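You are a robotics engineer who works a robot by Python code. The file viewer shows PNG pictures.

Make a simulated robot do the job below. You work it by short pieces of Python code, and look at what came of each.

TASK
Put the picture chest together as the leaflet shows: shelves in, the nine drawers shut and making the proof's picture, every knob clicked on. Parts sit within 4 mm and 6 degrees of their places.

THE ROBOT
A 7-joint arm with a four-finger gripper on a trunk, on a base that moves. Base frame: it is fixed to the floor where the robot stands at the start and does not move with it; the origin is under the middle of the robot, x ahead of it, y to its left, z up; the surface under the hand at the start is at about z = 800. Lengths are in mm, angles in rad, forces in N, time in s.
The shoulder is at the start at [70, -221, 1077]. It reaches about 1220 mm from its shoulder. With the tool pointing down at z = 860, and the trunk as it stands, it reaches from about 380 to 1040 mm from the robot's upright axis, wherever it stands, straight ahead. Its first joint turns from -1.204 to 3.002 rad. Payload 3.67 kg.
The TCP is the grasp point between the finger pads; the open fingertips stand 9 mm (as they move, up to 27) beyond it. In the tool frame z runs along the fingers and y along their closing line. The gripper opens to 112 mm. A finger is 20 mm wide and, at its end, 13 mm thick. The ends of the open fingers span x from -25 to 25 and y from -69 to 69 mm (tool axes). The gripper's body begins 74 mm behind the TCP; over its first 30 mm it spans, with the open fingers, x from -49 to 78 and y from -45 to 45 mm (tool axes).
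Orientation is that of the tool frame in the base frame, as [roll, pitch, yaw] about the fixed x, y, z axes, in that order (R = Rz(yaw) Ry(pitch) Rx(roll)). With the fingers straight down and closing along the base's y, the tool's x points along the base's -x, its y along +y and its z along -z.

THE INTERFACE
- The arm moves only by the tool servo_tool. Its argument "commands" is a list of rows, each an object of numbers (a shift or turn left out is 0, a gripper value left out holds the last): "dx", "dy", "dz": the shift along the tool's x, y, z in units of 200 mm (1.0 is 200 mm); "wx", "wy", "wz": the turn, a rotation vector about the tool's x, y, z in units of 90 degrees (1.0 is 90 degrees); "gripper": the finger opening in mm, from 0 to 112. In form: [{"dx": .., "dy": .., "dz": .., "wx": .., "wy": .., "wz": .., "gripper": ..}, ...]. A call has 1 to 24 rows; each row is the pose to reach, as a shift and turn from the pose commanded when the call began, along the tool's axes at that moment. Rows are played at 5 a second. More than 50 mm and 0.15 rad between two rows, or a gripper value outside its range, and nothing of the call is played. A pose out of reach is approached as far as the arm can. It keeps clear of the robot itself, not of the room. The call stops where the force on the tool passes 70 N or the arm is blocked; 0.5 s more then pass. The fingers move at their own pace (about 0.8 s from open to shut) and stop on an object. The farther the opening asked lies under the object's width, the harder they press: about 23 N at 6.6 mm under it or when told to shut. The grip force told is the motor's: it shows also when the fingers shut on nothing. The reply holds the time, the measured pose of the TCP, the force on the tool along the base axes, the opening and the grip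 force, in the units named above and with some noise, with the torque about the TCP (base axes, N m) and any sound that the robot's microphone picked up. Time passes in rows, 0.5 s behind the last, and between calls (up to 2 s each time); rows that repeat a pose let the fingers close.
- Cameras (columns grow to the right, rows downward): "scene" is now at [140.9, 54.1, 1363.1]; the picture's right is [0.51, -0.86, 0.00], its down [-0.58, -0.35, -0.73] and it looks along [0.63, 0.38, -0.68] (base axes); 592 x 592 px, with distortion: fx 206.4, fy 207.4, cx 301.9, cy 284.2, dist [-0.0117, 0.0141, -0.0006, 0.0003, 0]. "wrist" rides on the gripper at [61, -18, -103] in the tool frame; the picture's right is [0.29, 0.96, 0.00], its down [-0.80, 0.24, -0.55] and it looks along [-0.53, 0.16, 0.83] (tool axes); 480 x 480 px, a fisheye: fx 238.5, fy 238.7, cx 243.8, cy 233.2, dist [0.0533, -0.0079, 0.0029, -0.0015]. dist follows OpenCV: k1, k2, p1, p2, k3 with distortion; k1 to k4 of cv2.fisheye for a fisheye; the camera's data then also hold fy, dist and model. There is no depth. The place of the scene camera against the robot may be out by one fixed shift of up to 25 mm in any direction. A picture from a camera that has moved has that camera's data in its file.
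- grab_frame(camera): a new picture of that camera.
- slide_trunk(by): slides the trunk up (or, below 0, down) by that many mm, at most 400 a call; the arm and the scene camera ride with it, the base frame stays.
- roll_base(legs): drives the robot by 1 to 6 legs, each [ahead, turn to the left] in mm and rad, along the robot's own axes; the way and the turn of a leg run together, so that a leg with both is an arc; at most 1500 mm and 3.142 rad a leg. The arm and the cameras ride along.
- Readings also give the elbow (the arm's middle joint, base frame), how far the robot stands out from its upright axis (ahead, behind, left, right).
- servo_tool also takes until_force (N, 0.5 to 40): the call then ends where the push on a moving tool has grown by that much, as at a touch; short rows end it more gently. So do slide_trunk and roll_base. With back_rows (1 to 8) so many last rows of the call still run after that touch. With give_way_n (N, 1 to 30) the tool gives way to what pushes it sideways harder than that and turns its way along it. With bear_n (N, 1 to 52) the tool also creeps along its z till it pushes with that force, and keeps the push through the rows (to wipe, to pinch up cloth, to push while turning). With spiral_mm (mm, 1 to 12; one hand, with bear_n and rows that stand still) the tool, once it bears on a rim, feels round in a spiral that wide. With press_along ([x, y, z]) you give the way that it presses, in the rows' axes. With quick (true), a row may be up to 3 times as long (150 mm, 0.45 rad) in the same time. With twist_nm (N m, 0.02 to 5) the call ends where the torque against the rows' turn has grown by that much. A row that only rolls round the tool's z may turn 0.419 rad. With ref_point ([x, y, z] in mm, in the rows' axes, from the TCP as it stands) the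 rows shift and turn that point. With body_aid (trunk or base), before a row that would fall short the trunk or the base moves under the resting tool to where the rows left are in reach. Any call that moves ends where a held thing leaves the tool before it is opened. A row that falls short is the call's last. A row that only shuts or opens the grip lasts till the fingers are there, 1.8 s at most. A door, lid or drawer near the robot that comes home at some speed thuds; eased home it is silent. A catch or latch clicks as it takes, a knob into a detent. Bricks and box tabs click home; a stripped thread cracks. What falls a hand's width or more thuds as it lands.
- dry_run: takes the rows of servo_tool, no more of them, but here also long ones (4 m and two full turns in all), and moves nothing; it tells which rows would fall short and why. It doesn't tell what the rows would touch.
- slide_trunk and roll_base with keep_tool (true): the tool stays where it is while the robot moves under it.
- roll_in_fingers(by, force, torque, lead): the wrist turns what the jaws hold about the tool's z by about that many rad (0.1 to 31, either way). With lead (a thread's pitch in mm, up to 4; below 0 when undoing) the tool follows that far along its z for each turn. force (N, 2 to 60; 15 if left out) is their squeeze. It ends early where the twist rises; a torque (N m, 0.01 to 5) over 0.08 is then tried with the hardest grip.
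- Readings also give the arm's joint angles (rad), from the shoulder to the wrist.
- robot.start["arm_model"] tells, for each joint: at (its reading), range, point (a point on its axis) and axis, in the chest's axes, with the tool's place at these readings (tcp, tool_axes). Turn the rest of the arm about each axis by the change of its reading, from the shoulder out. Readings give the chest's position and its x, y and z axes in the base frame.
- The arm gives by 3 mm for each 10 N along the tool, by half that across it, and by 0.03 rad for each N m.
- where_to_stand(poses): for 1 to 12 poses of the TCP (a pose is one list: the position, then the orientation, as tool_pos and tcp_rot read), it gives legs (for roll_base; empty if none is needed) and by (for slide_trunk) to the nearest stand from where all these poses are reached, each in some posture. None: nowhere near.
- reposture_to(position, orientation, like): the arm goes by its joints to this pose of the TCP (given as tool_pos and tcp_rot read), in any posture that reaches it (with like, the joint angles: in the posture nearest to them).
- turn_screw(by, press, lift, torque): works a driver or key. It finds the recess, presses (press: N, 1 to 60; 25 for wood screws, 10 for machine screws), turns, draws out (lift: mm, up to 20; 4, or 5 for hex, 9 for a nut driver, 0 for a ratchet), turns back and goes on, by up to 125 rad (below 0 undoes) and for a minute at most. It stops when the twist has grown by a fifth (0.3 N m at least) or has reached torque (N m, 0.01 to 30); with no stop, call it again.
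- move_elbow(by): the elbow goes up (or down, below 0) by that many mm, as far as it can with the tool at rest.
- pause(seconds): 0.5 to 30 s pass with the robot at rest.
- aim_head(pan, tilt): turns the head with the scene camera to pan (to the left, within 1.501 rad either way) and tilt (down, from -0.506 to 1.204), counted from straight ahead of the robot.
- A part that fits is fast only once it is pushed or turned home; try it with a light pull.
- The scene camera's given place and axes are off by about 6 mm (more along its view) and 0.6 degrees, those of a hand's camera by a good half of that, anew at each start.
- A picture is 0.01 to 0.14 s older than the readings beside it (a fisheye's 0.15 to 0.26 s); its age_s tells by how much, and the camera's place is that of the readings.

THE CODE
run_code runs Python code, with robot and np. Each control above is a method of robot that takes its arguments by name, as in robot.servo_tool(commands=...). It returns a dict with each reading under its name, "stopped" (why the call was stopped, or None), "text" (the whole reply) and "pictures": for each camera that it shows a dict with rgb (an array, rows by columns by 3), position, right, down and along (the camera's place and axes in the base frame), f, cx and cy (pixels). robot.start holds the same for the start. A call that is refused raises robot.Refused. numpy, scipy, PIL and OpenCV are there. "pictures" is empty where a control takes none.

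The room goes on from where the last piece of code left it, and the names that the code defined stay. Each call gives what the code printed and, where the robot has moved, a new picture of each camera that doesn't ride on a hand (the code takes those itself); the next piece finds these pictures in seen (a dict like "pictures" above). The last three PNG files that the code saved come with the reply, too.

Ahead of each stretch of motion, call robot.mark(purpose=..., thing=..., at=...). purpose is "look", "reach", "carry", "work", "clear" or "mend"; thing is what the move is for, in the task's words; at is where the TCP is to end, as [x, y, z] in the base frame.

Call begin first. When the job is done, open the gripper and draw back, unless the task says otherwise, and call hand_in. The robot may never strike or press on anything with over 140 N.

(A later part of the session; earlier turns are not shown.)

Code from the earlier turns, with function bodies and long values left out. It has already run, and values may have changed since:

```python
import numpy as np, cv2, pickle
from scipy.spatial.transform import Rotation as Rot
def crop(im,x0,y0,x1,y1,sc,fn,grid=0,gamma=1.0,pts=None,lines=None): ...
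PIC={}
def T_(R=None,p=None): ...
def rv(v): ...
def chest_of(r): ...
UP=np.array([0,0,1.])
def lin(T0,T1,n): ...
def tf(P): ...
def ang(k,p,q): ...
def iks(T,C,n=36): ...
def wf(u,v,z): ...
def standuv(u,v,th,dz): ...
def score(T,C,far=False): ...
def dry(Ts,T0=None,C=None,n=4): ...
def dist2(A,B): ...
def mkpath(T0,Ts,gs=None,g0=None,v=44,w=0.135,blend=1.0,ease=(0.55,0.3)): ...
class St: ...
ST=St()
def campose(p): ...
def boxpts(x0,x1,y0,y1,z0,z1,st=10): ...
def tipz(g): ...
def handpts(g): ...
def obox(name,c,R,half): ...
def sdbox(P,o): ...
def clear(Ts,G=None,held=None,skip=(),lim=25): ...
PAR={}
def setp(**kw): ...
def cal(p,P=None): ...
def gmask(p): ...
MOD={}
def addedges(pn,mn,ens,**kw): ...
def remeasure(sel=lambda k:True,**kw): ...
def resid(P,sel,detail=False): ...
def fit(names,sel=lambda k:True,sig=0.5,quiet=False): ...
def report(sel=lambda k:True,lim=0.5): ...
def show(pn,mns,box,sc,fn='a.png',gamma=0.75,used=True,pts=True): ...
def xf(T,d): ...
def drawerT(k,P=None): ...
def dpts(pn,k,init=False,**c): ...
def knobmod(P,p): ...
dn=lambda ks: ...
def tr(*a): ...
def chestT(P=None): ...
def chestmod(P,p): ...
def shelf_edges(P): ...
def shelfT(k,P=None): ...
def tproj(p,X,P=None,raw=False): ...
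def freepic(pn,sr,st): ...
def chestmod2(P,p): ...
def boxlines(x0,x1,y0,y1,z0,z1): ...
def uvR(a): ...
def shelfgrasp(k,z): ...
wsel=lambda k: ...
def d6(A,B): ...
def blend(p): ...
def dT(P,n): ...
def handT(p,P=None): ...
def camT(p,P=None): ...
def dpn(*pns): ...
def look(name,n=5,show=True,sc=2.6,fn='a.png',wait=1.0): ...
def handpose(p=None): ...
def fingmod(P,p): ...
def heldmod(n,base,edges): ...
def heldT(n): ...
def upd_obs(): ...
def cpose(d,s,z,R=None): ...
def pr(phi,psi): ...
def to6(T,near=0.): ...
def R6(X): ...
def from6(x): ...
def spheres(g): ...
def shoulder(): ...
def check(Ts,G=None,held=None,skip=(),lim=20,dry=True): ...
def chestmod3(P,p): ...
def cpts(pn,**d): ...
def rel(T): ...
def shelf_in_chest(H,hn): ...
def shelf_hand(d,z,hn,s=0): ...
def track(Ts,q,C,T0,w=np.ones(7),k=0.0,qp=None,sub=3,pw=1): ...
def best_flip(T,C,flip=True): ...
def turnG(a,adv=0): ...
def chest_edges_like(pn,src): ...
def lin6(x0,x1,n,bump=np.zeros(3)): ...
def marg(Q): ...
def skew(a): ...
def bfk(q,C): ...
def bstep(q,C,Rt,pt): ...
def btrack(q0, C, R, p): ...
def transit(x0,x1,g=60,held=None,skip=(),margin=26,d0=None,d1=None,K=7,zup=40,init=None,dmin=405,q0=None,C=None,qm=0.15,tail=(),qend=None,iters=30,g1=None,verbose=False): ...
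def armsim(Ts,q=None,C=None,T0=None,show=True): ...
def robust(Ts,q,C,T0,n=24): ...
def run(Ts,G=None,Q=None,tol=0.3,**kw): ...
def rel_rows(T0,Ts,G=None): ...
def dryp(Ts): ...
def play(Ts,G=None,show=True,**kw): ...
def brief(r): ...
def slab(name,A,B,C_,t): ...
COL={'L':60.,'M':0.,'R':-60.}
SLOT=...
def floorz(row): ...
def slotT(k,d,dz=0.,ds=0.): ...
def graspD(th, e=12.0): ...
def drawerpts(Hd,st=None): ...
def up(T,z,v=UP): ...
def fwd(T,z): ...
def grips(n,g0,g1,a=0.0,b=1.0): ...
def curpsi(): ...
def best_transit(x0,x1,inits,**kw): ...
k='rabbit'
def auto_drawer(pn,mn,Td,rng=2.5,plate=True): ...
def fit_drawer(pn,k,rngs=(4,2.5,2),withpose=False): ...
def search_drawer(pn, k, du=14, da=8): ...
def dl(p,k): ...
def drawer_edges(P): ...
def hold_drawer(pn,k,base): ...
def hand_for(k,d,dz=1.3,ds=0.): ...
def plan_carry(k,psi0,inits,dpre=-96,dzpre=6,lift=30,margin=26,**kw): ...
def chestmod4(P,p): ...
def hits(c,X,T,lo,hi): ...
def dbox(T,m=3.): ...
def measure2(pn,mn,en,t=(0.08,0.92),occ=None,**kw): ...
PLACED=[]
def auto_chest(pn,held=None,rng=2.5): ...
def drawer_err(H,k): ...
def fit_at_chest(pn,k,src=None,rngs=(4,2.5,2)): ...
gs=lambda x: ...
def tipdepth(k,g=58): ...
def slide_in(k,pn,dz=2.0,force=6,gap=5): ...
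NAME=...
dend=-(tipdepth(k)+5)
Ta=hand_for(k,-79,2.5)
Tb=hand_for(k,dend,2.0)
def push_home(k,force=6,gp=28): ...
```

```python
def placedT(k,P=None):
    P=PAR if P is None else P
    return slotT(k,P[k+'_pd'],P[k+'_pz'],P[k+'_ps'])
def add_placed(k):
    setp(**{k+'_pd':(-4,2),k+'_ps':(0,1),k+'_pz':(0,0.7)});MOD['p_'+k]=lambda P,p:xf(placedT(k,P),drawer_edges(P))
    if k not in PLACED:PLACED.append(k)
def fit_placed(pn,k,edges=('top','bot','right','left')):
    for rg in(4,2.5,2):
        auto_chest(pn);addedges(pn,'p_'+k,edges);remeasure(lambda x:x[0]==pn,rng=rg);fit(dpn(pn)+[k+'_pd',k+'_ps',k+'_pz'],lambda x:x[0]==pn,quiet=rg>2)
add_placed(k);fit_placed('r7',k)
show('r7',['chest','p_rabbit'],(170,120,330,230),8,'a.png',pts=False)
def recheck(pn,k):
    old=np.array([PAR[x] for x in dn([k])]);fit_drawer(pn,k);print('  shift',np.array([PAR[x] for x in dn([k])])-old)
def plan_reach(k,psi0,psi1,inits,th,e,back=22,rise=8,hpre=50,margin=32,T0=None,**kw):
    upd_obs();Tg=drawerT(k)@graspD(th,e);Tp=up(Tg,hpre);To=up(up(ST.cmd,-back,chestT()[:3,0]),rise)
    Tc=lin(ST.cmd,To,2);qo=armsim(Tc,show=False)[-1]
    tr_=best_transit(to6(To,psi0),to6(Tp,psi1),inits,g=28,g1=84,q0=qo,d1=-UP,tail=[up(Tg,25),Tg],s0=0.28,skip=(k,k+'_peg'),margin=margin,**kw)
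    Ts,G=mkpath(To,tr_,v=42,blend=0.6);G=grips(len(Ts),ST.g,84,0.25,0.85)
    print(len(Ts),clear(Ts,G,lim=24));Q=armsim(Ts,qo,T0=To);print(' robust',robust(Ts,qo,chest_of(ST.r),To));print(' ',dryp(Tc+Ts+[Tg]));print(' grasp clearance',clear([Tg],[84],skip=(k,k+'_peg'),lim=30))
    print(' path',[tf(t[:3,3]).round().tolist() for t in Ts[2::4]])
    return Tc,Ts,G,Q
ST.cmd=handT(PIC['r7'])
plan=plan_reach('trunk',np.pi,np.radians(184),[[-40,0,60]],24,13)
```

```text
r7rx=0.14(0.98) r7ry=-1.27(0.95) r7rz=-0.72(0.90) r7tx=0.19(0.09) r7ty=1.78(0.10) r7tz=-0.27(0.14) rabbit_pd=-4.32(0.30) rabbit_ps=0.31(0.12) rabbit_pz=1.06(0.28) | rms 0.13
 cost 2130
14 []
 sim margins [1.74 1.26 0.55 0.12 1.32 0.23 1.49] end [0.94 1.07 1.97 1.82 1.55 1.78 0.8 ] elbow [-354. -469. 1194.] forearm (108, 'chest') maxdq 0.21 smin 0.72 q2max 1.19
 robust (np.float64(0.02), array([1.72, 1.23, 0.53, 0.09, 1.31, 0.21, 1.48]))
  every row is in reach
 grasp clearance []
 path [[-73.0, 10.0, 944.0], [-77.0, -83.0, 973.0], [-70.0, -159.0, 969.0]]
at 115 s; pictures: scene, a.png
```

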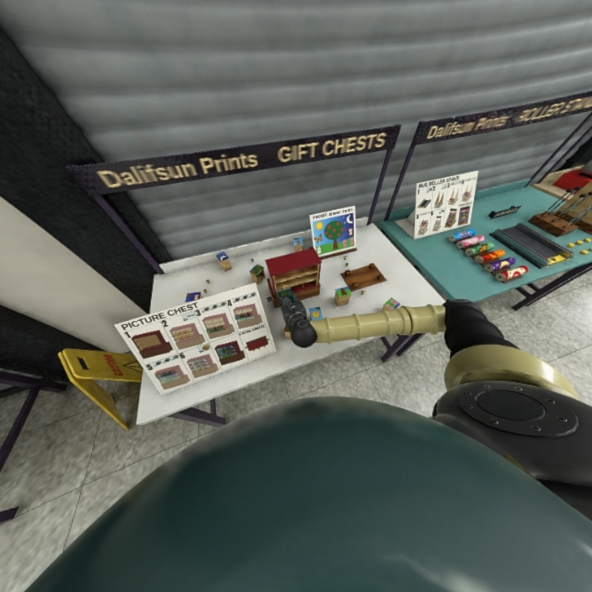

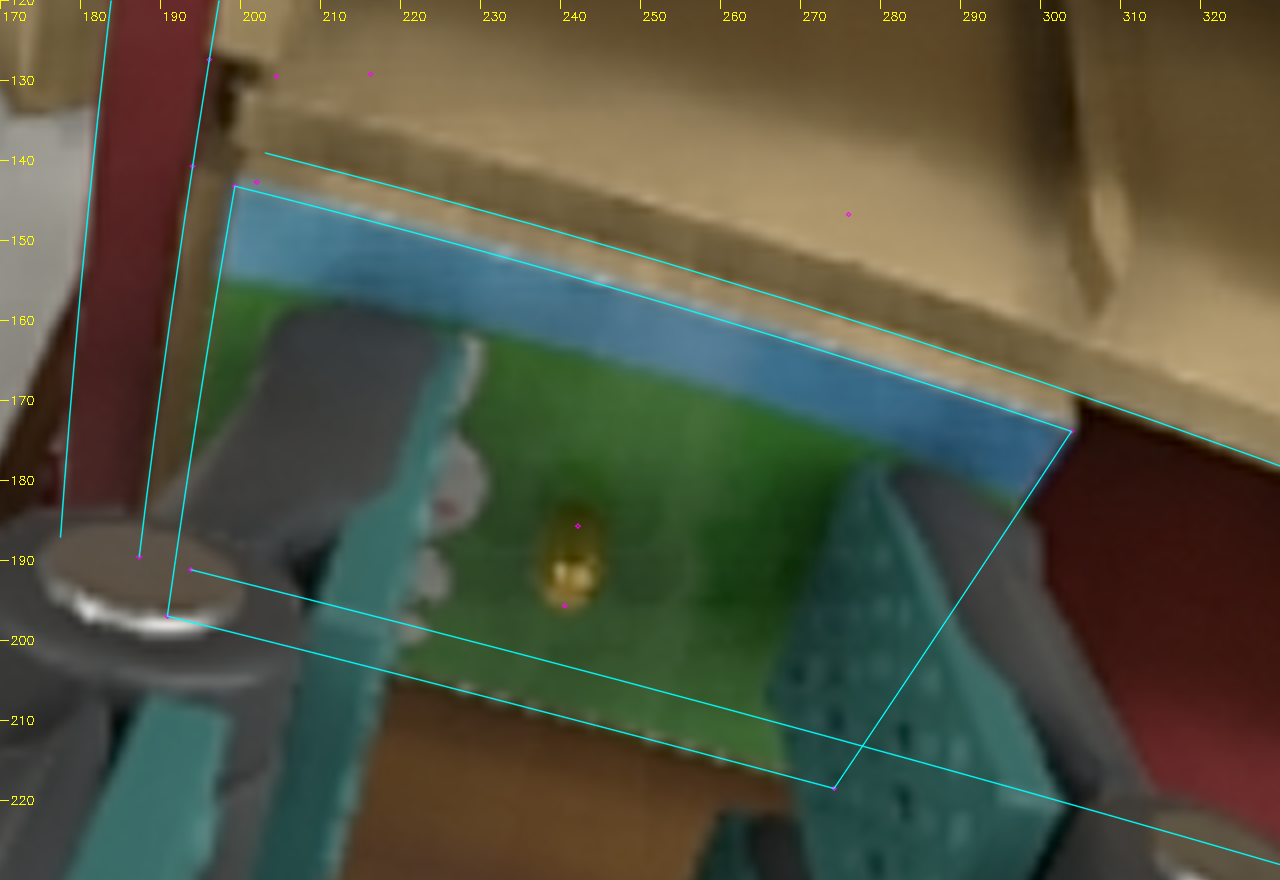

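```python
PAR['bb']-=1.0;PAR['bh']+=1.0;PAR['rabbit_pz']-=1.0;COL.update(L=59.85,R=-59.85);PAR['rabbit_ps']-=0.25
def do_reach(k,plan,prev,pn,psi):
    Tc,Ts,G,Q=plan
    robot.mark(purpose='clear',thing=prev,at=Tc[-1][:3,3].tolist());play(Tc,show=False)
    robot.mark(purpose='reach',thing=NAME[k],at=Ts[-1][:3,3].tolist())
    if not run(Ts,G,Q):return False
    ST.psi=psi;p=look(pn,wait=1.0,show=False)
    search_drawer(pn,k,du=6,da=4);recheck(pn,k);report(lambda x:x[0]==pn,0.6)
    show(pn,[k],(60,0,460,330),3.4,'a.png',pts=False);return True
k='trunk';do_reach(k,plan,NAME['rabbit'],'t1',np.radians(184))
```

```text
t 118.6 uvz [ -61.86 -175.03  936.3 ] F [-0.51  0.16 -0.5 ] M [0.01 0.03 0.01] g 84.1 0.1 q [0.951, 1.077, 1.95, 1.826, 1.555, 1.766, 0.81]
t1 hand [ -61.42 -175.02  936.58] hand-cmd [-1.79  2.09  0.62 -0.32 -1.33 -3.38] F [-0.4, 0.0, 1.2] g 84.1
search trunk (np.float64(0.0), np.float64(0.0), np.float64(-4.0))
trunk_u=-64.44(0.09) trunk_v=-176.69(0.07) trunk_a=-94.31(0.26) | rms 0.09
  shift [-1.13  0.15  3.87]
at 120 s; pictures: scene, a.png
```

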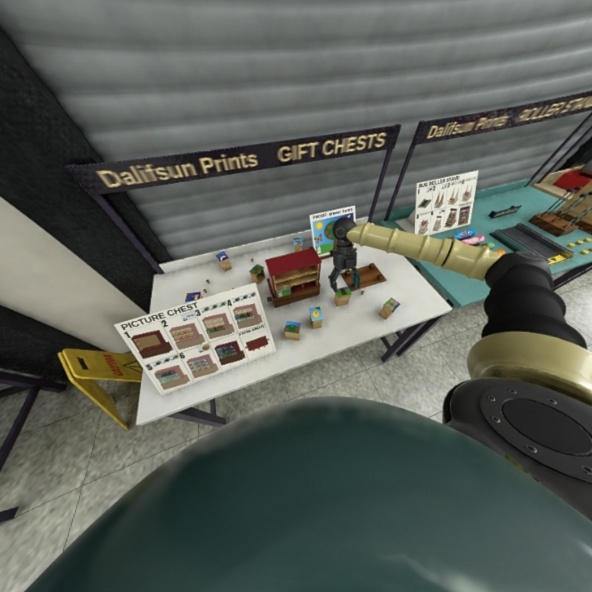

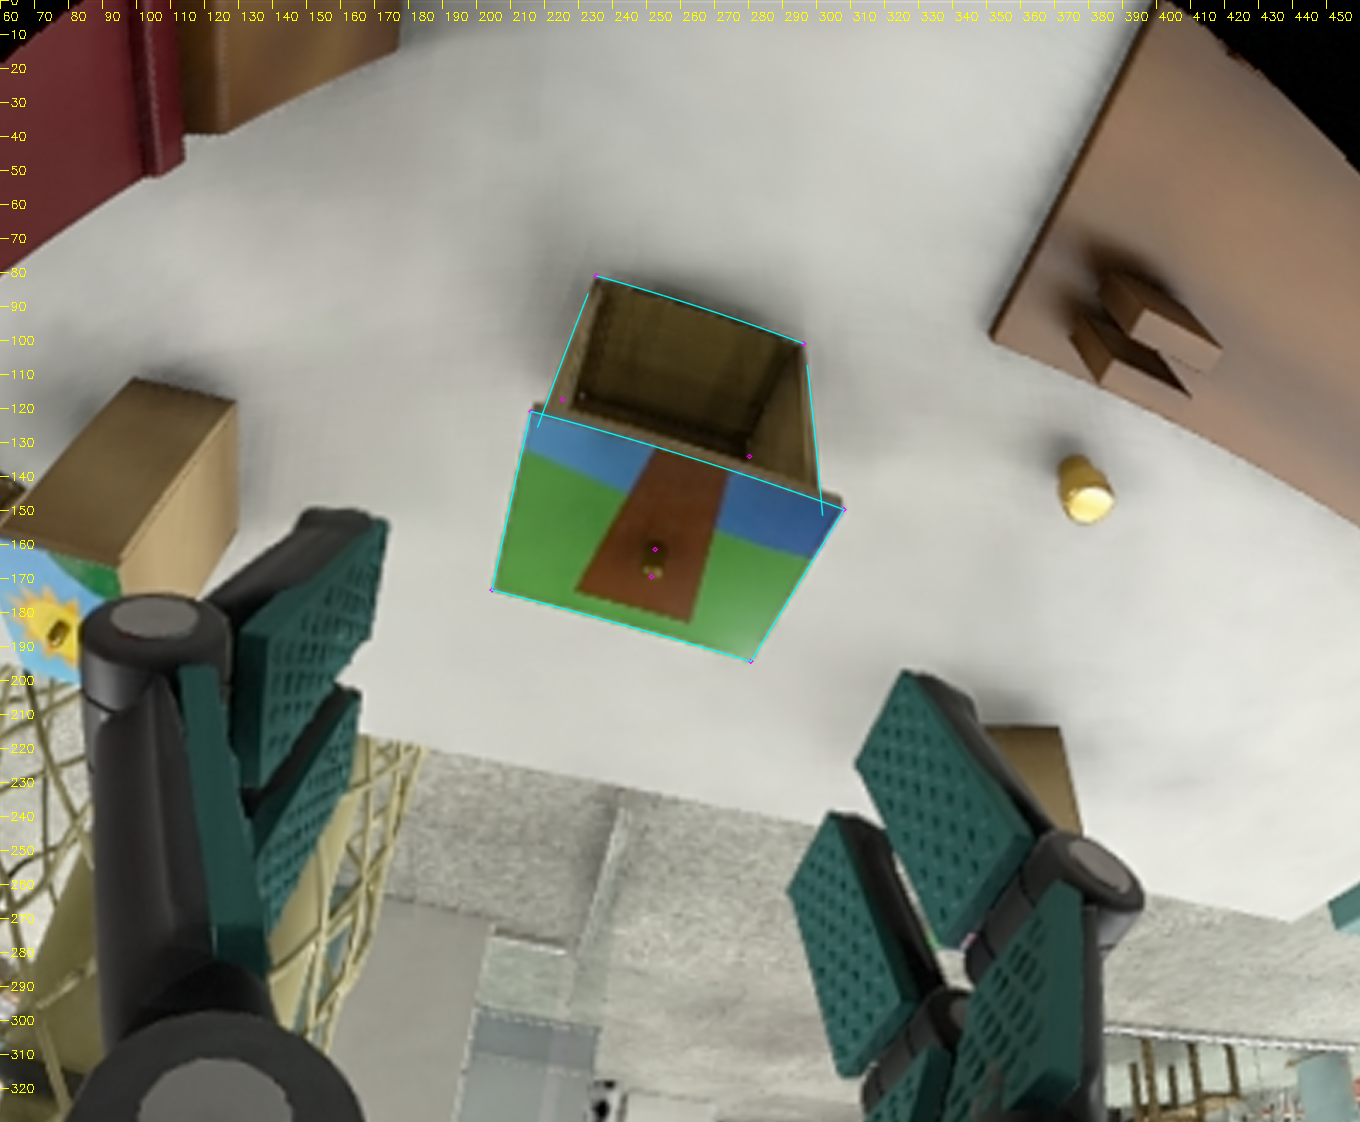

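```python
def do_grasp(k,pn,pn2,th,e):
    ST.cmd=handT(PIC[pn]);Tg=drawerT(k)@graspD(th,e)
    Ts,G=mkpath(ST.cmd,[up(Tg,22),Tg],v=[22,14],blend=0.8);G=grips(len(Ts),84,76)
    robot.mark(purpose='reach',thing=NAME[k],at=Tg[:3,3].tolist())
    r=play(Ts+[Tg],G+[48]);p=look(pn2,wait=0,show=False)
    base=np.linalg.inv(graspD(th,e));hn=hold_drawer(pn2,k,base);report(lambda x:x[0]==pn2,0.6)
    show(pn2,[hn],(130,60,380,320),4.5,'a.png',pts=False)
    return 56<r['grip_width']<60
if do_grasp(k,'t1','t2',24,13): Ts,Q=plan_carry(k,ST.psi,[[-60,0,60]],dpre=-94,dzpre=10,margin=32)
```

```text
t 121.3 uvz [ -59.62 -179.07  885.4 ] F [ 1.13 -0.67  0.9 ] M [ 0.03  0.05 -0.01] g 59.0 22.1 q [0.902, 1.052, 1.927, 1.772, 1.506, 1.707, 0.771]
t2 hand [ -59.33 -179.17  885.7 ] hand-cmd [ 1.43 -2.2  -0.25  2.54  3.45 -1.54] F [1.3, 0.2, 0.9] g 59.0
h_trunkrx=3.44(2.02) h_trunkry=-3.71(4.11) h_trunkrz=-1.54(6.24) h_trunktx=-0.17(0.11) h_trunkty=-0.06(0.17) h_trunktz=0.61(0.13) | rms 0.11
 cost 3358
16 [(17.0, 'held', 'chest', 12), (17.1, 'tips', 'sun', 12), (18.4, 'tips', 'sun_peg', 12)]
 sim margins [1.82 1.33 0.58 0.05 1.34 0.27 1.36] end [ 0.67  1.02  1.61  2.38 -0.46  1.37  1.64] elbow [-396. -454. 1112.] forearm (80, 'chest') maxdq 0.21 smin 0.72 q2max 1.18
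 robust (np.float64(0.02), array([1.81, 1.29, 0.57, 0.02, 1.32, 0.25, 1.34]))
  every row is in reach
 path [[-68.0, -172.0, 946.0], [-101.0, -88.0, 990.0], [-122.0, 23.0, 954.0], [-106.0, 15.0, 927.0]]
at 121 s; pictures: scene, a.png
```

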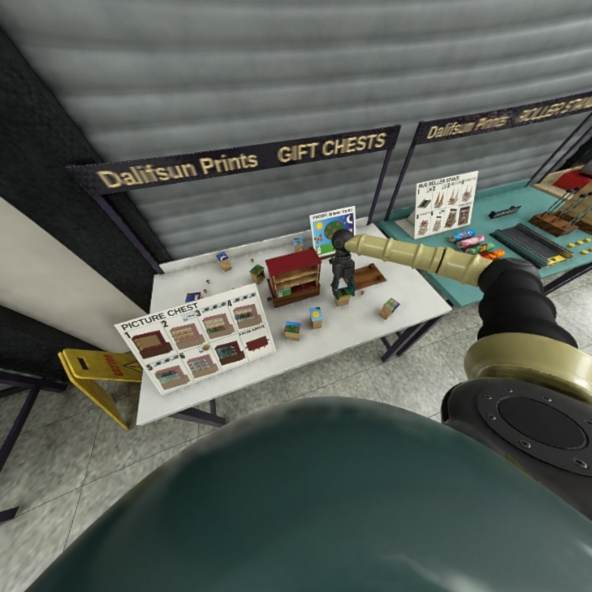

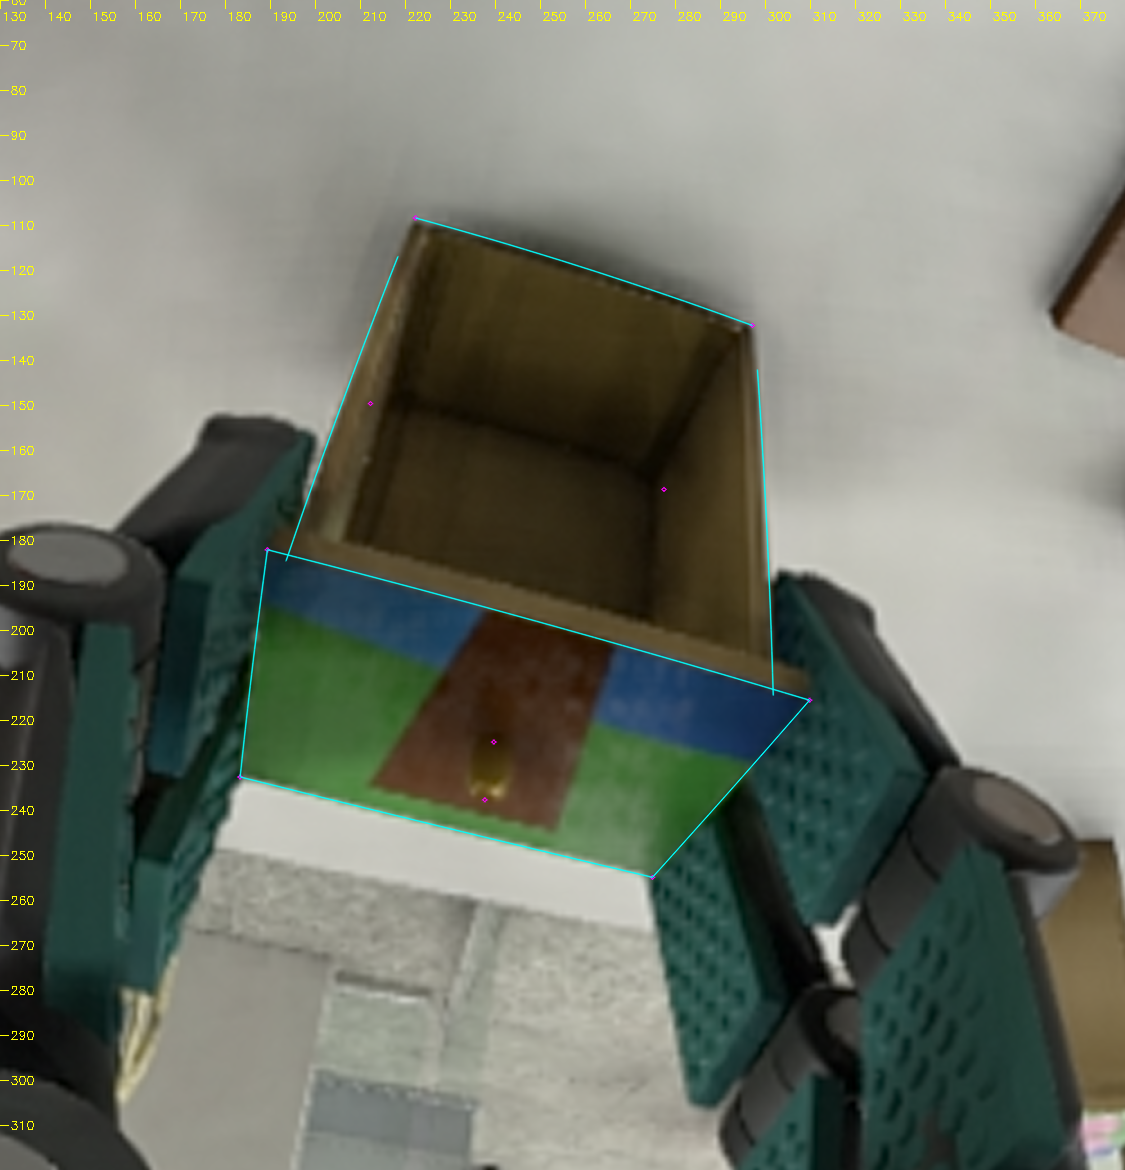

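```python
def do_carry(k,Ts,Q,pn,wait=1.5):
    robot.mark(purpose='carry',thing=NAME[k],at=Ts[-1][:3,3].tolist())
    if not run(Ts,None,Q):return False
    ST.psi=np.pi;p=look(pn,wait=wait,show=False)
    for j in PLACED:addedges(pn,'p_'+j,['top','bot','left','right'],occ=[dbox(handT(p)@heldT('h_'+k),4)])
    fit_at_chest(pn,k);print('  fitted hand - cmd',d6(ST.cmd,handT(p)))
    show(pn,['chest','h_'+k]+['p_'+j for j in PLACED],(40,0,480,340),3.3,'a.png',pts=False);return True
do_carry(k,Ts,Q,'t3')
```

```text
t 125.1 uvz [-100.93   10.88  921.8 ] F [0.52 0.48 0.4 ] M [-0.02 -0.01 -0.03] g 59.0 22.5 q [0.654, 1.026, 1.634, 2.381, -0.449, 1.353, 1.63]
t3 hand [-101.17   10.31  922.03] hand-cmd [ 0.56 -0.35 -0.06  1.26  2.77  6.4 ] F [-0.3, 0.4, -0.8] g 59.0
t3rx=-0.38(1.12) t3ry=0.31(1.10) t3rz=-2.03(0.81) t3tx=0.46(0.12) t3ty=0.44(0.18) t3tz=-0.09(0.15) h_trunkrx=4.44(1.45) h_trunkry=-3.77(3.32) h_trunkrz=0.70(4.96) h_trunktx=-0.17(0.10) h_trunkty=-0.06(0.13) h_trunktz=0.59(0.11) | rms 0.11
    ('t3', 'p_rabbit', 'left') 26 mean -1.28 sd 0.32
    ('t3', 'chest', 'ceil') 16 mean -0.75 sd 0.21
   bBL [-15.71  -0.27  10.18]   bBR [-15.33  -0.27  10.34]  front [-93.31  -0.74  10.37] rot [-2.96  1.42  6.83]
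  fitted hand - cmd [ 0.68 -0.78  0.39 -0.74  2.43  6.89]
at 127 s; pictures: scene, a.png
```

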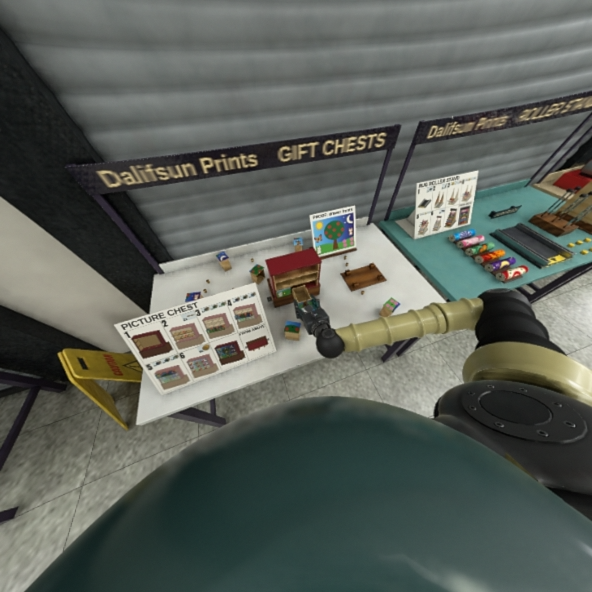

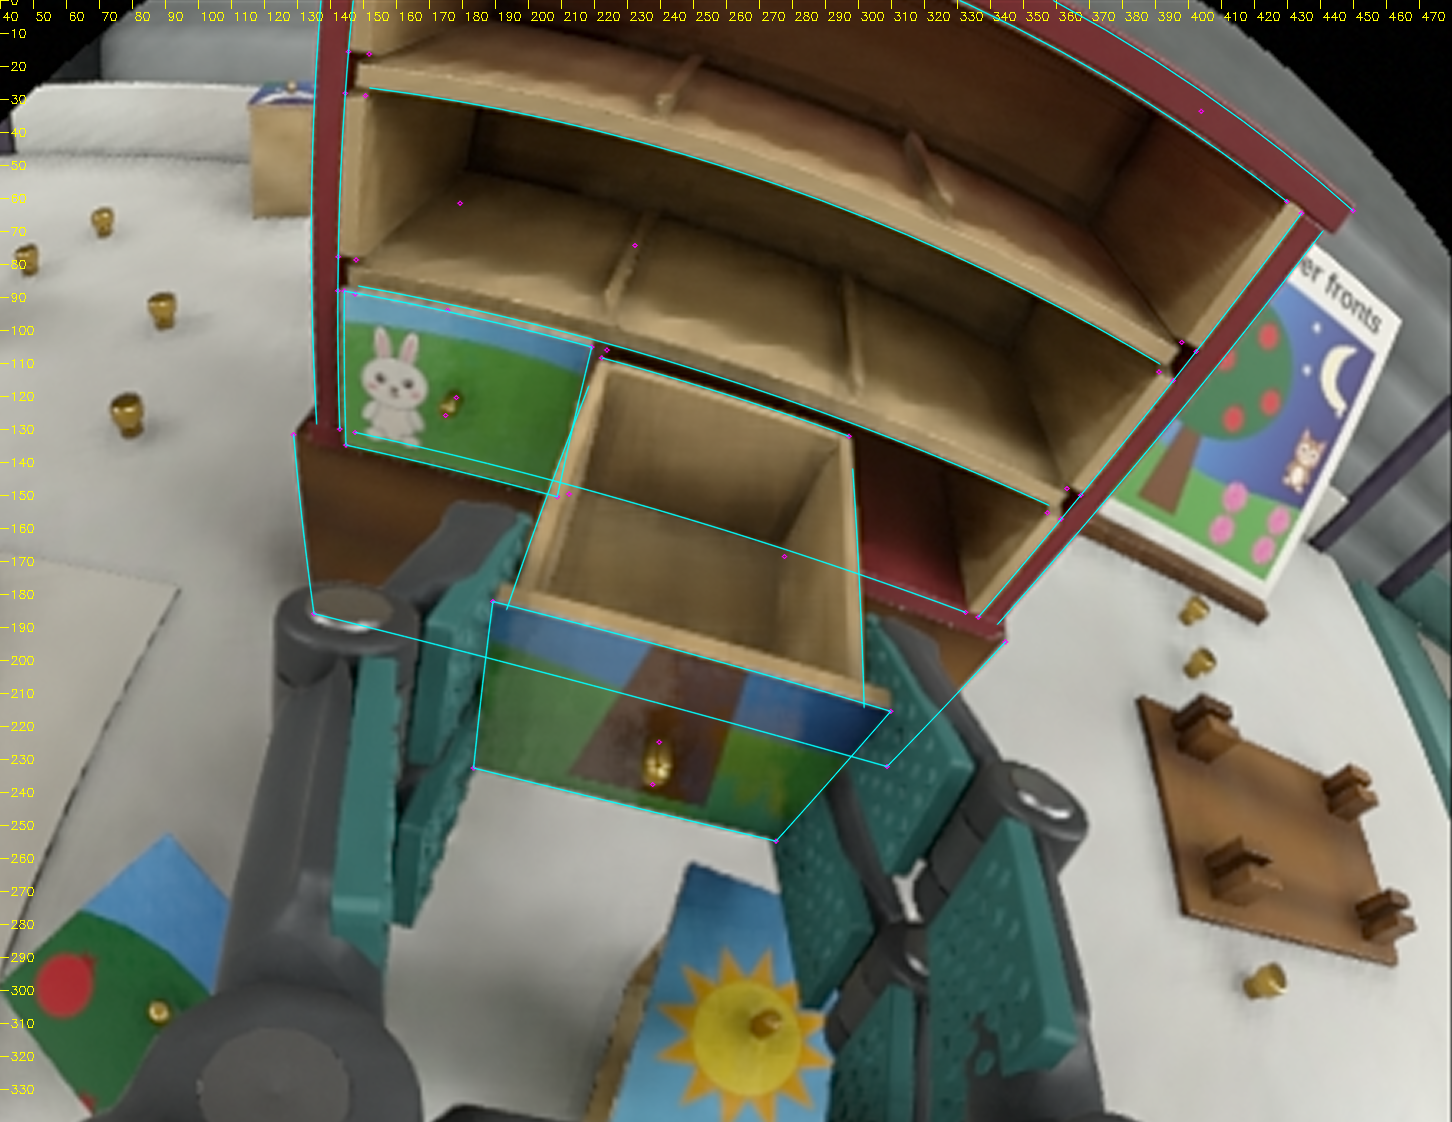

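```python
def mix(A,B,s): 
    return T_(A[:3,:3]@rv(s*Rot.from_matrix(A[:3,:3].T@B[:3,:3]).as_rotvec()),A[:3,3]*(1-s)+B[:3,3]*s)
def slide_in(k,pn,dz=2.0,force=7,gap=4,sync=0.75):
    ST.cmd=mix(ST.cmd,handT(PIC[pn]),sync);row,c=SLOT[k]
    dend=-(tipdepth(k)+gap+(PAR['pt'] if any(SLOT[j][0] in(row,row-1) for j in PLACED) else 0));bias=-0.6*np.sign(COL[c])
    Ta=hand_for(k,-84,dz,bias);Tm=hand_for(k,-74,dz,bias);Tb=hand_for(k,dend,dz)
    robot.mark(purpose='work',thing=NAME[k],at=Tb[:3,3].tolist())
    r=play(lin(ST.cmd,Ta,3)+lin(Ta,Tm,2)+lin(Tm,Tb,max(6,int((74+dend)/5))),until_force=force)
    drawer_err(handpose(),k);return not r['stopped']
def finish(k,pn):
    r=push_home(k);p=look(pn,wait=0,show=False);add_placed(k);fit_placed(pn,k)
    show(pn,['p_'+j for j in PLACED],(40,0,480,340),3.3,'a.png',pts=False);ST.cmd=handT(p)
if slide_in(k,'t3'): finish(k,'t4')
else: p=look('t4',wait=0)
```

```text
t 129.7 uvz [-39.16  10.51 913.7 ] F [-0.02  3.12 -1.4 ] M [0.08 0.04 0.09] g 59.0 22.8 q [0.712, 0.986, 1.669, 2.272, -0.367, 1.278, 1.621]
   bBL [45.85 -0.64  1.57]   bBR [45.87 -0.64  1.52]  front [-31.87  -0.69   1.88] rot [0.95 4.22 0.41]
[]
t 133.8 uvz [-40.03  10.71 912.1 ] F [-1.87  0.25  0.1 ] M [-0.   -0.04 -0.02] g 27.6 0.0 q [0.71, 0.986, 1.667, 2.269, -0.368, 1.276, 1.625]
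    stopped in row 7 : the force on the tool changed by as much as was asked; the commanded pose now lies on the row's line, as far along as the tool got
  leading tip at [ -5.69  -0.55 924.48]
t4 hand [-40.41  10.65 912.75] hand-cmd [ 0.  0.  0.  0. -0.  0.] F [-1.6, -1.0, 0.1] g 27.6
t4rx=-0.00(1.12) t4ry=-1.23(0.86) t4rz=-0.34(0.87) t4tx=0.22(0.06) t4ty=0.34(0.16) t4tz=0.43(0.09) trunk_pd=-5.02(0.30) trunk_ps=-0.24(0.15) trunk_pz=0.77(0.29) | rms 0.10
at 134 s; pictures: scene, a.png
```

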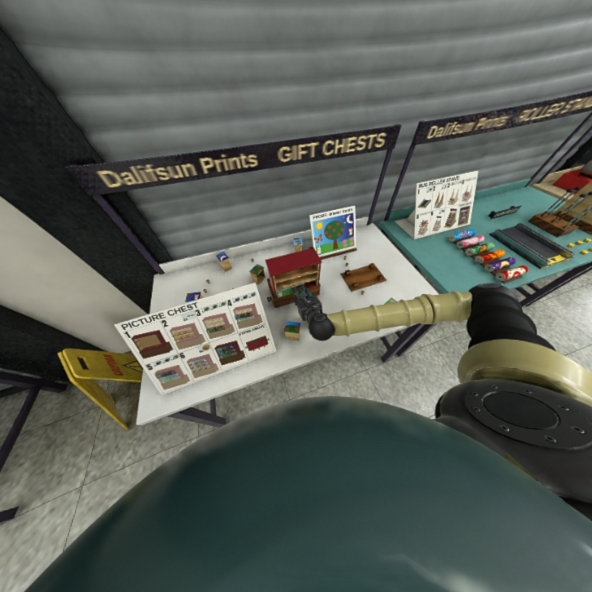

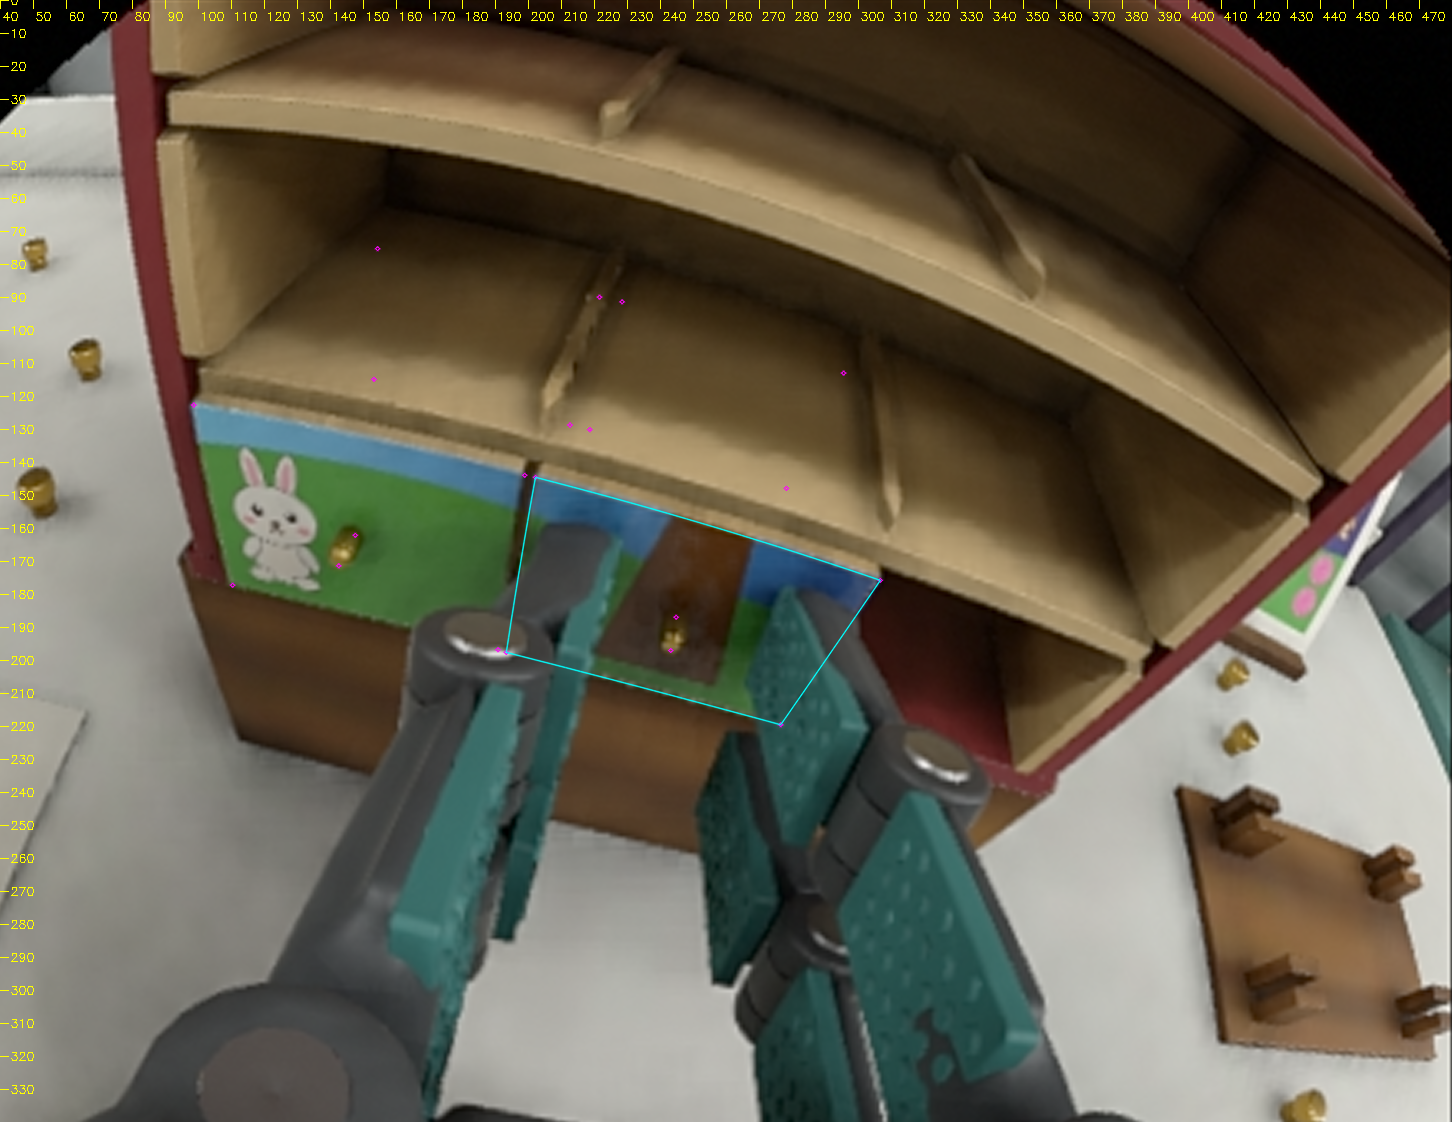

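```python
def preview_carry(k,plan,psi,th,e,inits,dpre=-94,dzpre=10,**kw):
    Tc,Ts,G,Q=plan;Tg=drawerT(k)@graspD(th,e);Tl=up(Tg,30)
    ql=armsim(lin(Ts[-1],Tg,2)+[Tl],Q[-1],T0=Ts[-1],show=False)[-1];Hd=np.linalg.inv(graspD(th,e));Hf=lambda d,dz=2:slotT(k,d,dz)@graspD(th,e)
    tr_=best_transit(to6(Tl,psi),to6(Hf(dpre,dzpre),np.pi),inits,g=58,held=drawerpts(Hd,1),d0=UP,q0=ql,tail=[Hf(-60),Hf(-20)],s0=0.28,margin=32,skip=(k,k+'_peg'),**kw)
    T2,_=mkpath(Tl,tr_,v=42,blend=0.6);print(' carry',len(T2));armsim(T2,ql,T0=Tl)
k='flowers';PL={}
for ps in(338.4,-21.6):
    print('psi',ps)
    PL[ps]=plan_reach(k,np.pi,np.radians(ps),[[-40,0,60],[0,-40,40,0,0,.5],[0,-40,40,0,0,-.5]],24,13,q2max=1.45)
    preview_carry(k,PL[ps],np.radians(ps),24,13,[[-20,0,60]],q2max=1.45)
```

```text
psi 338.4
 cost 74230
31 []
 sim margins [ 1.71  0.78  0.86  0.17  0.72  0.7  -0.32] end [1.22 1.79 1.37 2.22 1.2  0.68 3.32] elbow [-662. -547. 1367.] forearm (132, 'sun') maxdq 0.33 smin 0.26 q2max 1.79
 robust (np.float64(0.04), array([ 1.67,  0.74,  0.84,  0.14,  0.7 ,  0.68, -0.39]))
  every row is in reach
 grasp clearance []
 path [[-67.0, -44.0, 926.0], [-70.0, -113.0, 918.0], [-52.0, -160.0, 902.0], [-20.0, -195.0, 889.0], [5.0, -229.0, 885.0], [-15.0, -272.0, 894.0], [-103.0, -323.0, 916.0], [-191.0, -341.0, 936.0]]
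 cost 39072
 carry 27
 sim margins [ 1.66  0.8   1.08  0.05  1.11  0.69 -0.34] end [ 1.01  1.14  1.23  2.38 -0.46  1.32  1.85] elbow [-381. -486. 1203.] forearm (168, 'sun') maxdq 0.21 smin 0.36 q2max 1.77
psi -21.6
 cost 32644
30 [(20.1, 'tips', 'flowers', 27)]
 sim margins [1.74 0.78 0.91 0.06 1.66 0.7  0.04] end [ 1.2   1.79  1.39  2.22  1.2   0.68 -2.96] elbow [-661. -547. 1369.] forearm (132, 'sun') maxdq 0.20 smin 0.38 q2max 1.79
 robust (np.float64(0.04), array([ 1.69,  0.75,  0.89,  0.04,  1.6 ,  0.68, -0.02]))
  every row is in reach
 grasp clearance []
 path [[-80.0, -45.0, 944.0], [-101.0, -118.0, 966.0], [-106.0, -169.0, 969.0], [-96.0, -199.0, 955.0], [-75.0, -214.0, 928.0], [-71.0, -237.0, 904.0], [-131.0, -295.0, 914.0]]
 cost 23015
 carry 30
 sim margins [1.71 0.8  0.92 0.05 1.7  0.76 0.07] end [ 0.64  1.16  1.64  2.38 -0.47  1.25  1.7 ] elbow [-439. -491. 1154.] forearm (169, 'sun') maxdq 0.21 smin 0.36 q2max 1.77
at 134 s; pictures: scene
```

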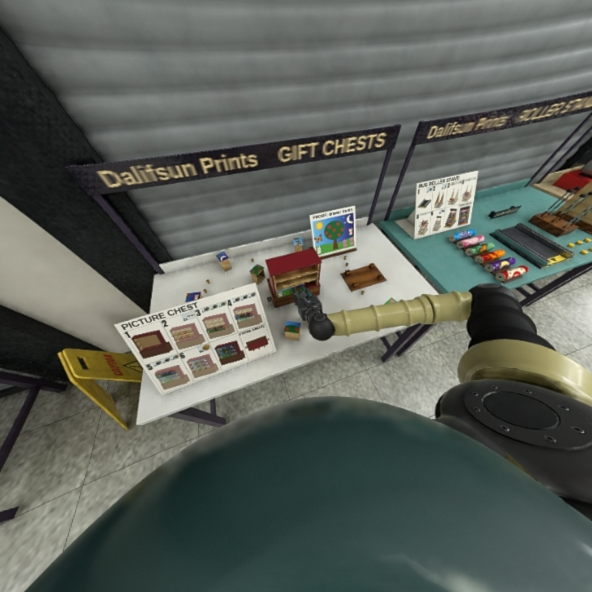

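```python
ps=-21.6
plan=plan_reach(k,np.pi,np.radians(ps),[[-40,0,60],[0,-40,40,0,0,-.5]],24,13,q2max=2.2,qm=0.08)
Tg=drawerT(k)@graspD(24,13);armsim(lin(plan[1][-1],Tg,3),plan[3][-1],T0=plan[1][-1])
preview_carry(k,plan,np.radians(ps),24,13,[[-20,0,60]],q2max=2.2,qm=0.08)
```

```text
cost 9047
28 []
 sim margins [1.84 0.78 0.91 0.05 1.67 0.7  0.08] end [ 0.94  1.79  1.61  2.22  1.2   0.62 -2.92] elbow [-646. -547. 1392.] forearm (132, 'sun') maxdq 0.22 smin 0.35 q2max 1.79
 robust (np.float64(0.06), array([1.79, 0.73, 0.83, 0.02, 1.59, 0.67, 0.01]))
  every row is in reach
 grasp clearance []
 path [[-71.0, -25.0, 940.0], [-90.0, -78.0, 960.0], [-111.0, -130.0, 970.0], [-133.0, -182.0, 970.0], [-153.0, -233.0, 964.0], [-173.0, -286.0, 954.0], [-190.0, -337.0, 939.0]]
 sim margins [2.03 0.78 0.96 0.29 1.67 1.38 0.08] end [ 0.91  1.72  1.54  2.17  1.09  0.55 -2.85] elbow [-621. -551. 1373.] forearm (208, 'flowers') maxdq 0.04 smin 0.32 q2max 1.79
 cost 9508
 carry 28
 sim margins [1.84 0.8  0.99 0.05 1.71 0.72 0.1 ] end [ 0.86  1.15  1.4   2.38 -0.47  1.29  1.79] elbow [-405. -489. 1182.] forearm (169, 'sun') maxdq 0.22 smin 0.34 q2max 1.76
at 134 s; pictures: scene
```

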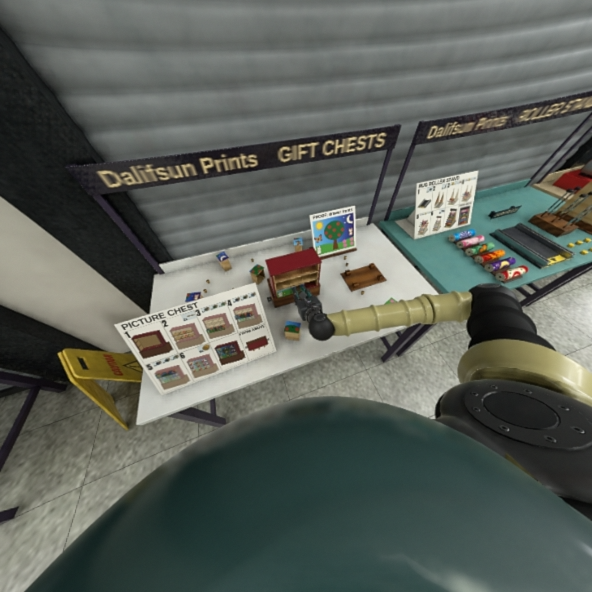

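```python
do_reach(k,plan,NAME['trunk'],'f1',np.radians(ps))
```

```text
t 141.0 uvz [-192.36 -339.47  936.8 ] F [ 0.91 -0.62 -0.2 ] M [ 0.01  0.02 -0.02] g 84.2 0.1 q [0.984, 1.785, 1.564, 2.227, 1.182, 0.628, -2.911]
f1 hand [-192.78 -339.51  936.99] hand-cmd [-1.34  1.57  1.04  1.43 -0.89 -8.37] F [0.4, -0.2, -0.1] g 84.2
search flowers (np.float64(-1.5), np.float64(0.0), np.float64(0.0))
flowers_u=-188.85(0.08) flowers_v=-340.19(0.07) flowers_a=111.51(0.26) | rms 0.07
  shift [ 0.66 -0.46 -0.06]
at 142 s; pictures: scene, a.png
```

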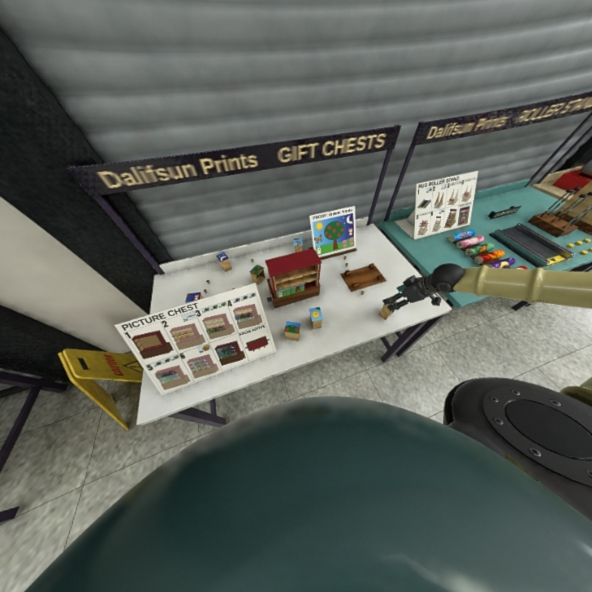

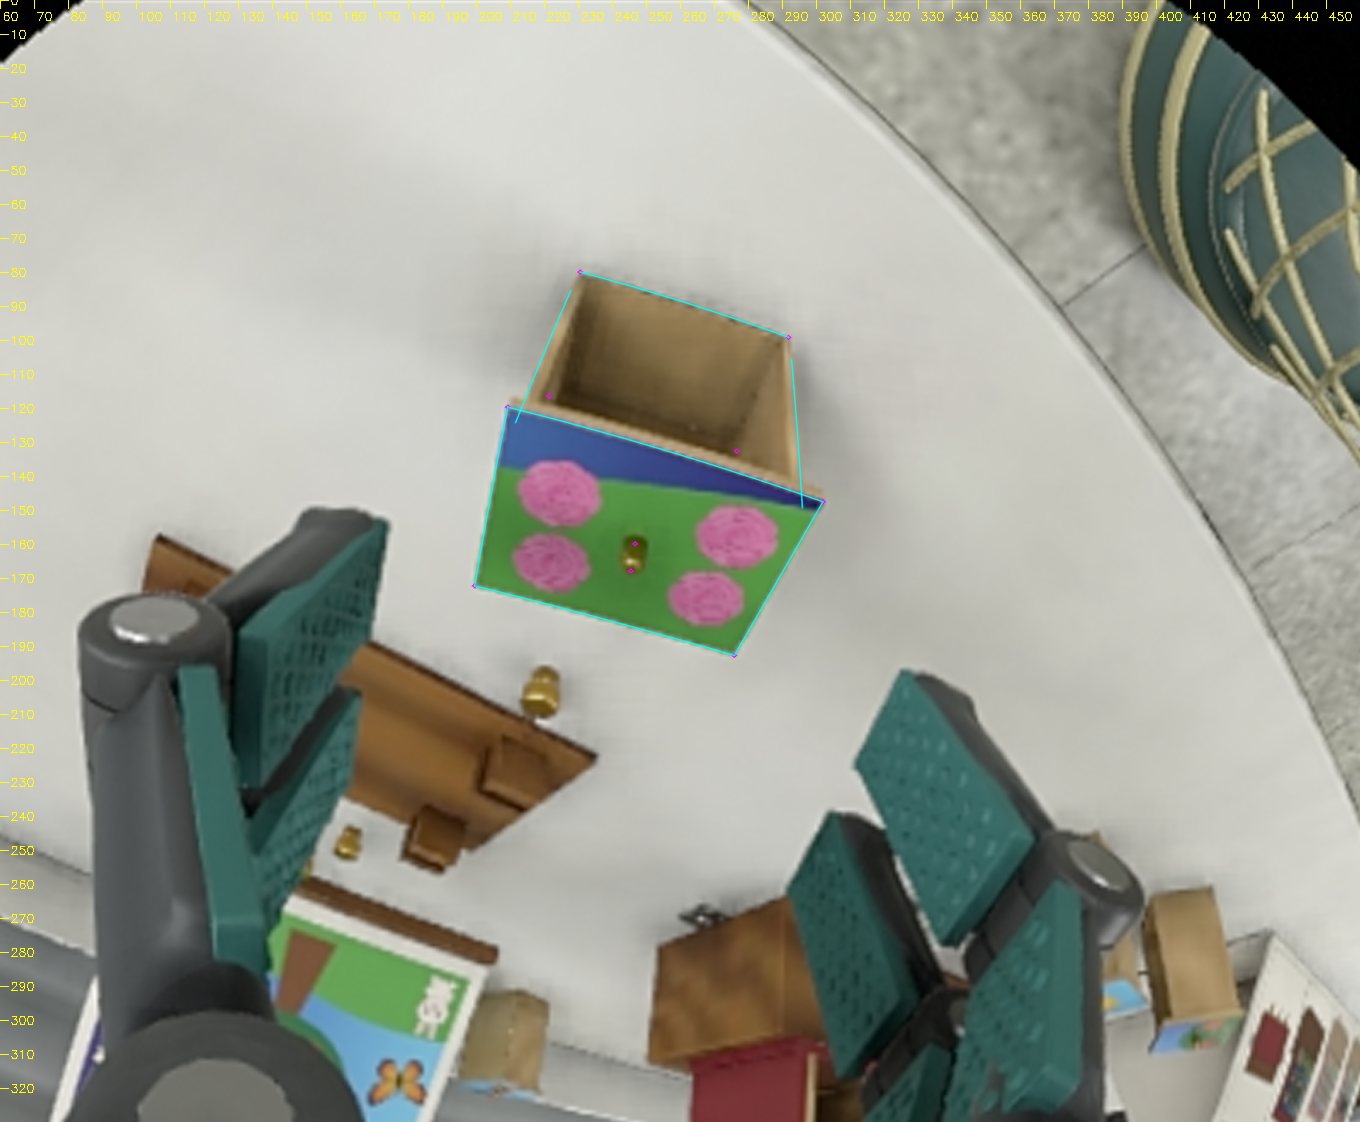

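```python
def do_grasp(k,pn,pn2,th,e):
    ST.cmd=mix(ST.cmd,handT(PIC[pn]),0.6);Tg=drawerT(k)@graspD(th,e)
    Ts,G=mkpath(ST.cmd,[up(Tg,22),Tg],v=[22,14],blend=0.8);G=grips(len(Ts),84,76)
    robot.mark(purpose='reach',thing=NAME[k],at=Tg[:3,3].tolist())
    r=play(Ts+[Tg],G+[48]);p=look(pn2,wait=0,show=False)
    base=np.linalg.inv(graspD(th,e));hn=hold_drawer(pn2,k,base);report(lambda x:x[0]==pn2,0.6)
    show(pn2,[hn],(130,60,380,320),3.5,'a.png',pts=False)
    return 56<r['grip_width']<60
if do_grasp(k,'f1','f2',24,13): Ts,Q=plan_carry(k,ST.psi,[[-20,0,60]],dpre=-94,dzpre=10,margin=32,q2max=2.2,qm=0.08)
```

```text
t 143.8 uvz [-192.68 -341.28  884.3 ] F [-0.1  -0.44  0.7 ] M [-0.03 -0.   -0.02] g 59.2 21.8 q [0.967, 1.726, 1.484, 2.169, 1.075, 0.555, -2.855]
f2 hand [-192.84 -341.44  884.6 ] hand-cmd [-0.56  0.1  -1.35 -1.62 -3.39  2.92] F [0.2, -0.4, 0.7] g 59.2
h_flowersrx=2.03(2.02) h_flowersry=-5.55(3.99) h_flowersrz=0.78(6.63) h_flowerstx=0.03(0.11) h_flowersty=-0.66(0.17) h_flowerstz=0.54(0.14) | rms 0.09
    ('f2', 'h_flowers', 'left') 6 mean -0.31 sd 0.62
 cost 9452
30 [(14.4, 'tips', 'sun', 26), (14.7, 'held', 'chest', 26), (16.7, 'tips', 'sun_peg', 26), (19.6, 'held', 'sun', 26)]
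 sim margins [1.79 0.81 1.05 0.05 1.74 0.72 0.13] end [ 0.9   1.15  1.36  2.38 -0.47  1.29  1.8 ] elbow [-399. -490. 1190.] forearm (169, 'sun') maxdq 0.21 smin 0.32 q2max 1.76
 robust (np.float64(0.04), array([1.72, 0.79, 1.03, 0.01, 1.7 , 0.68, 0.09]))
  every row is in reach
 path [[-188.0, -331.0, 922.0], [-170.0, -288.0, 932.0], [-157.0, -251.0, 941.0], [-147.0, -216.0, 948.0], [-138.0, -182.0, 952.0], [-131.0, -140.0, 954.0], [-116.0, -84.0, 941.0]]
at 144 s; pictures: scene, a.png
```

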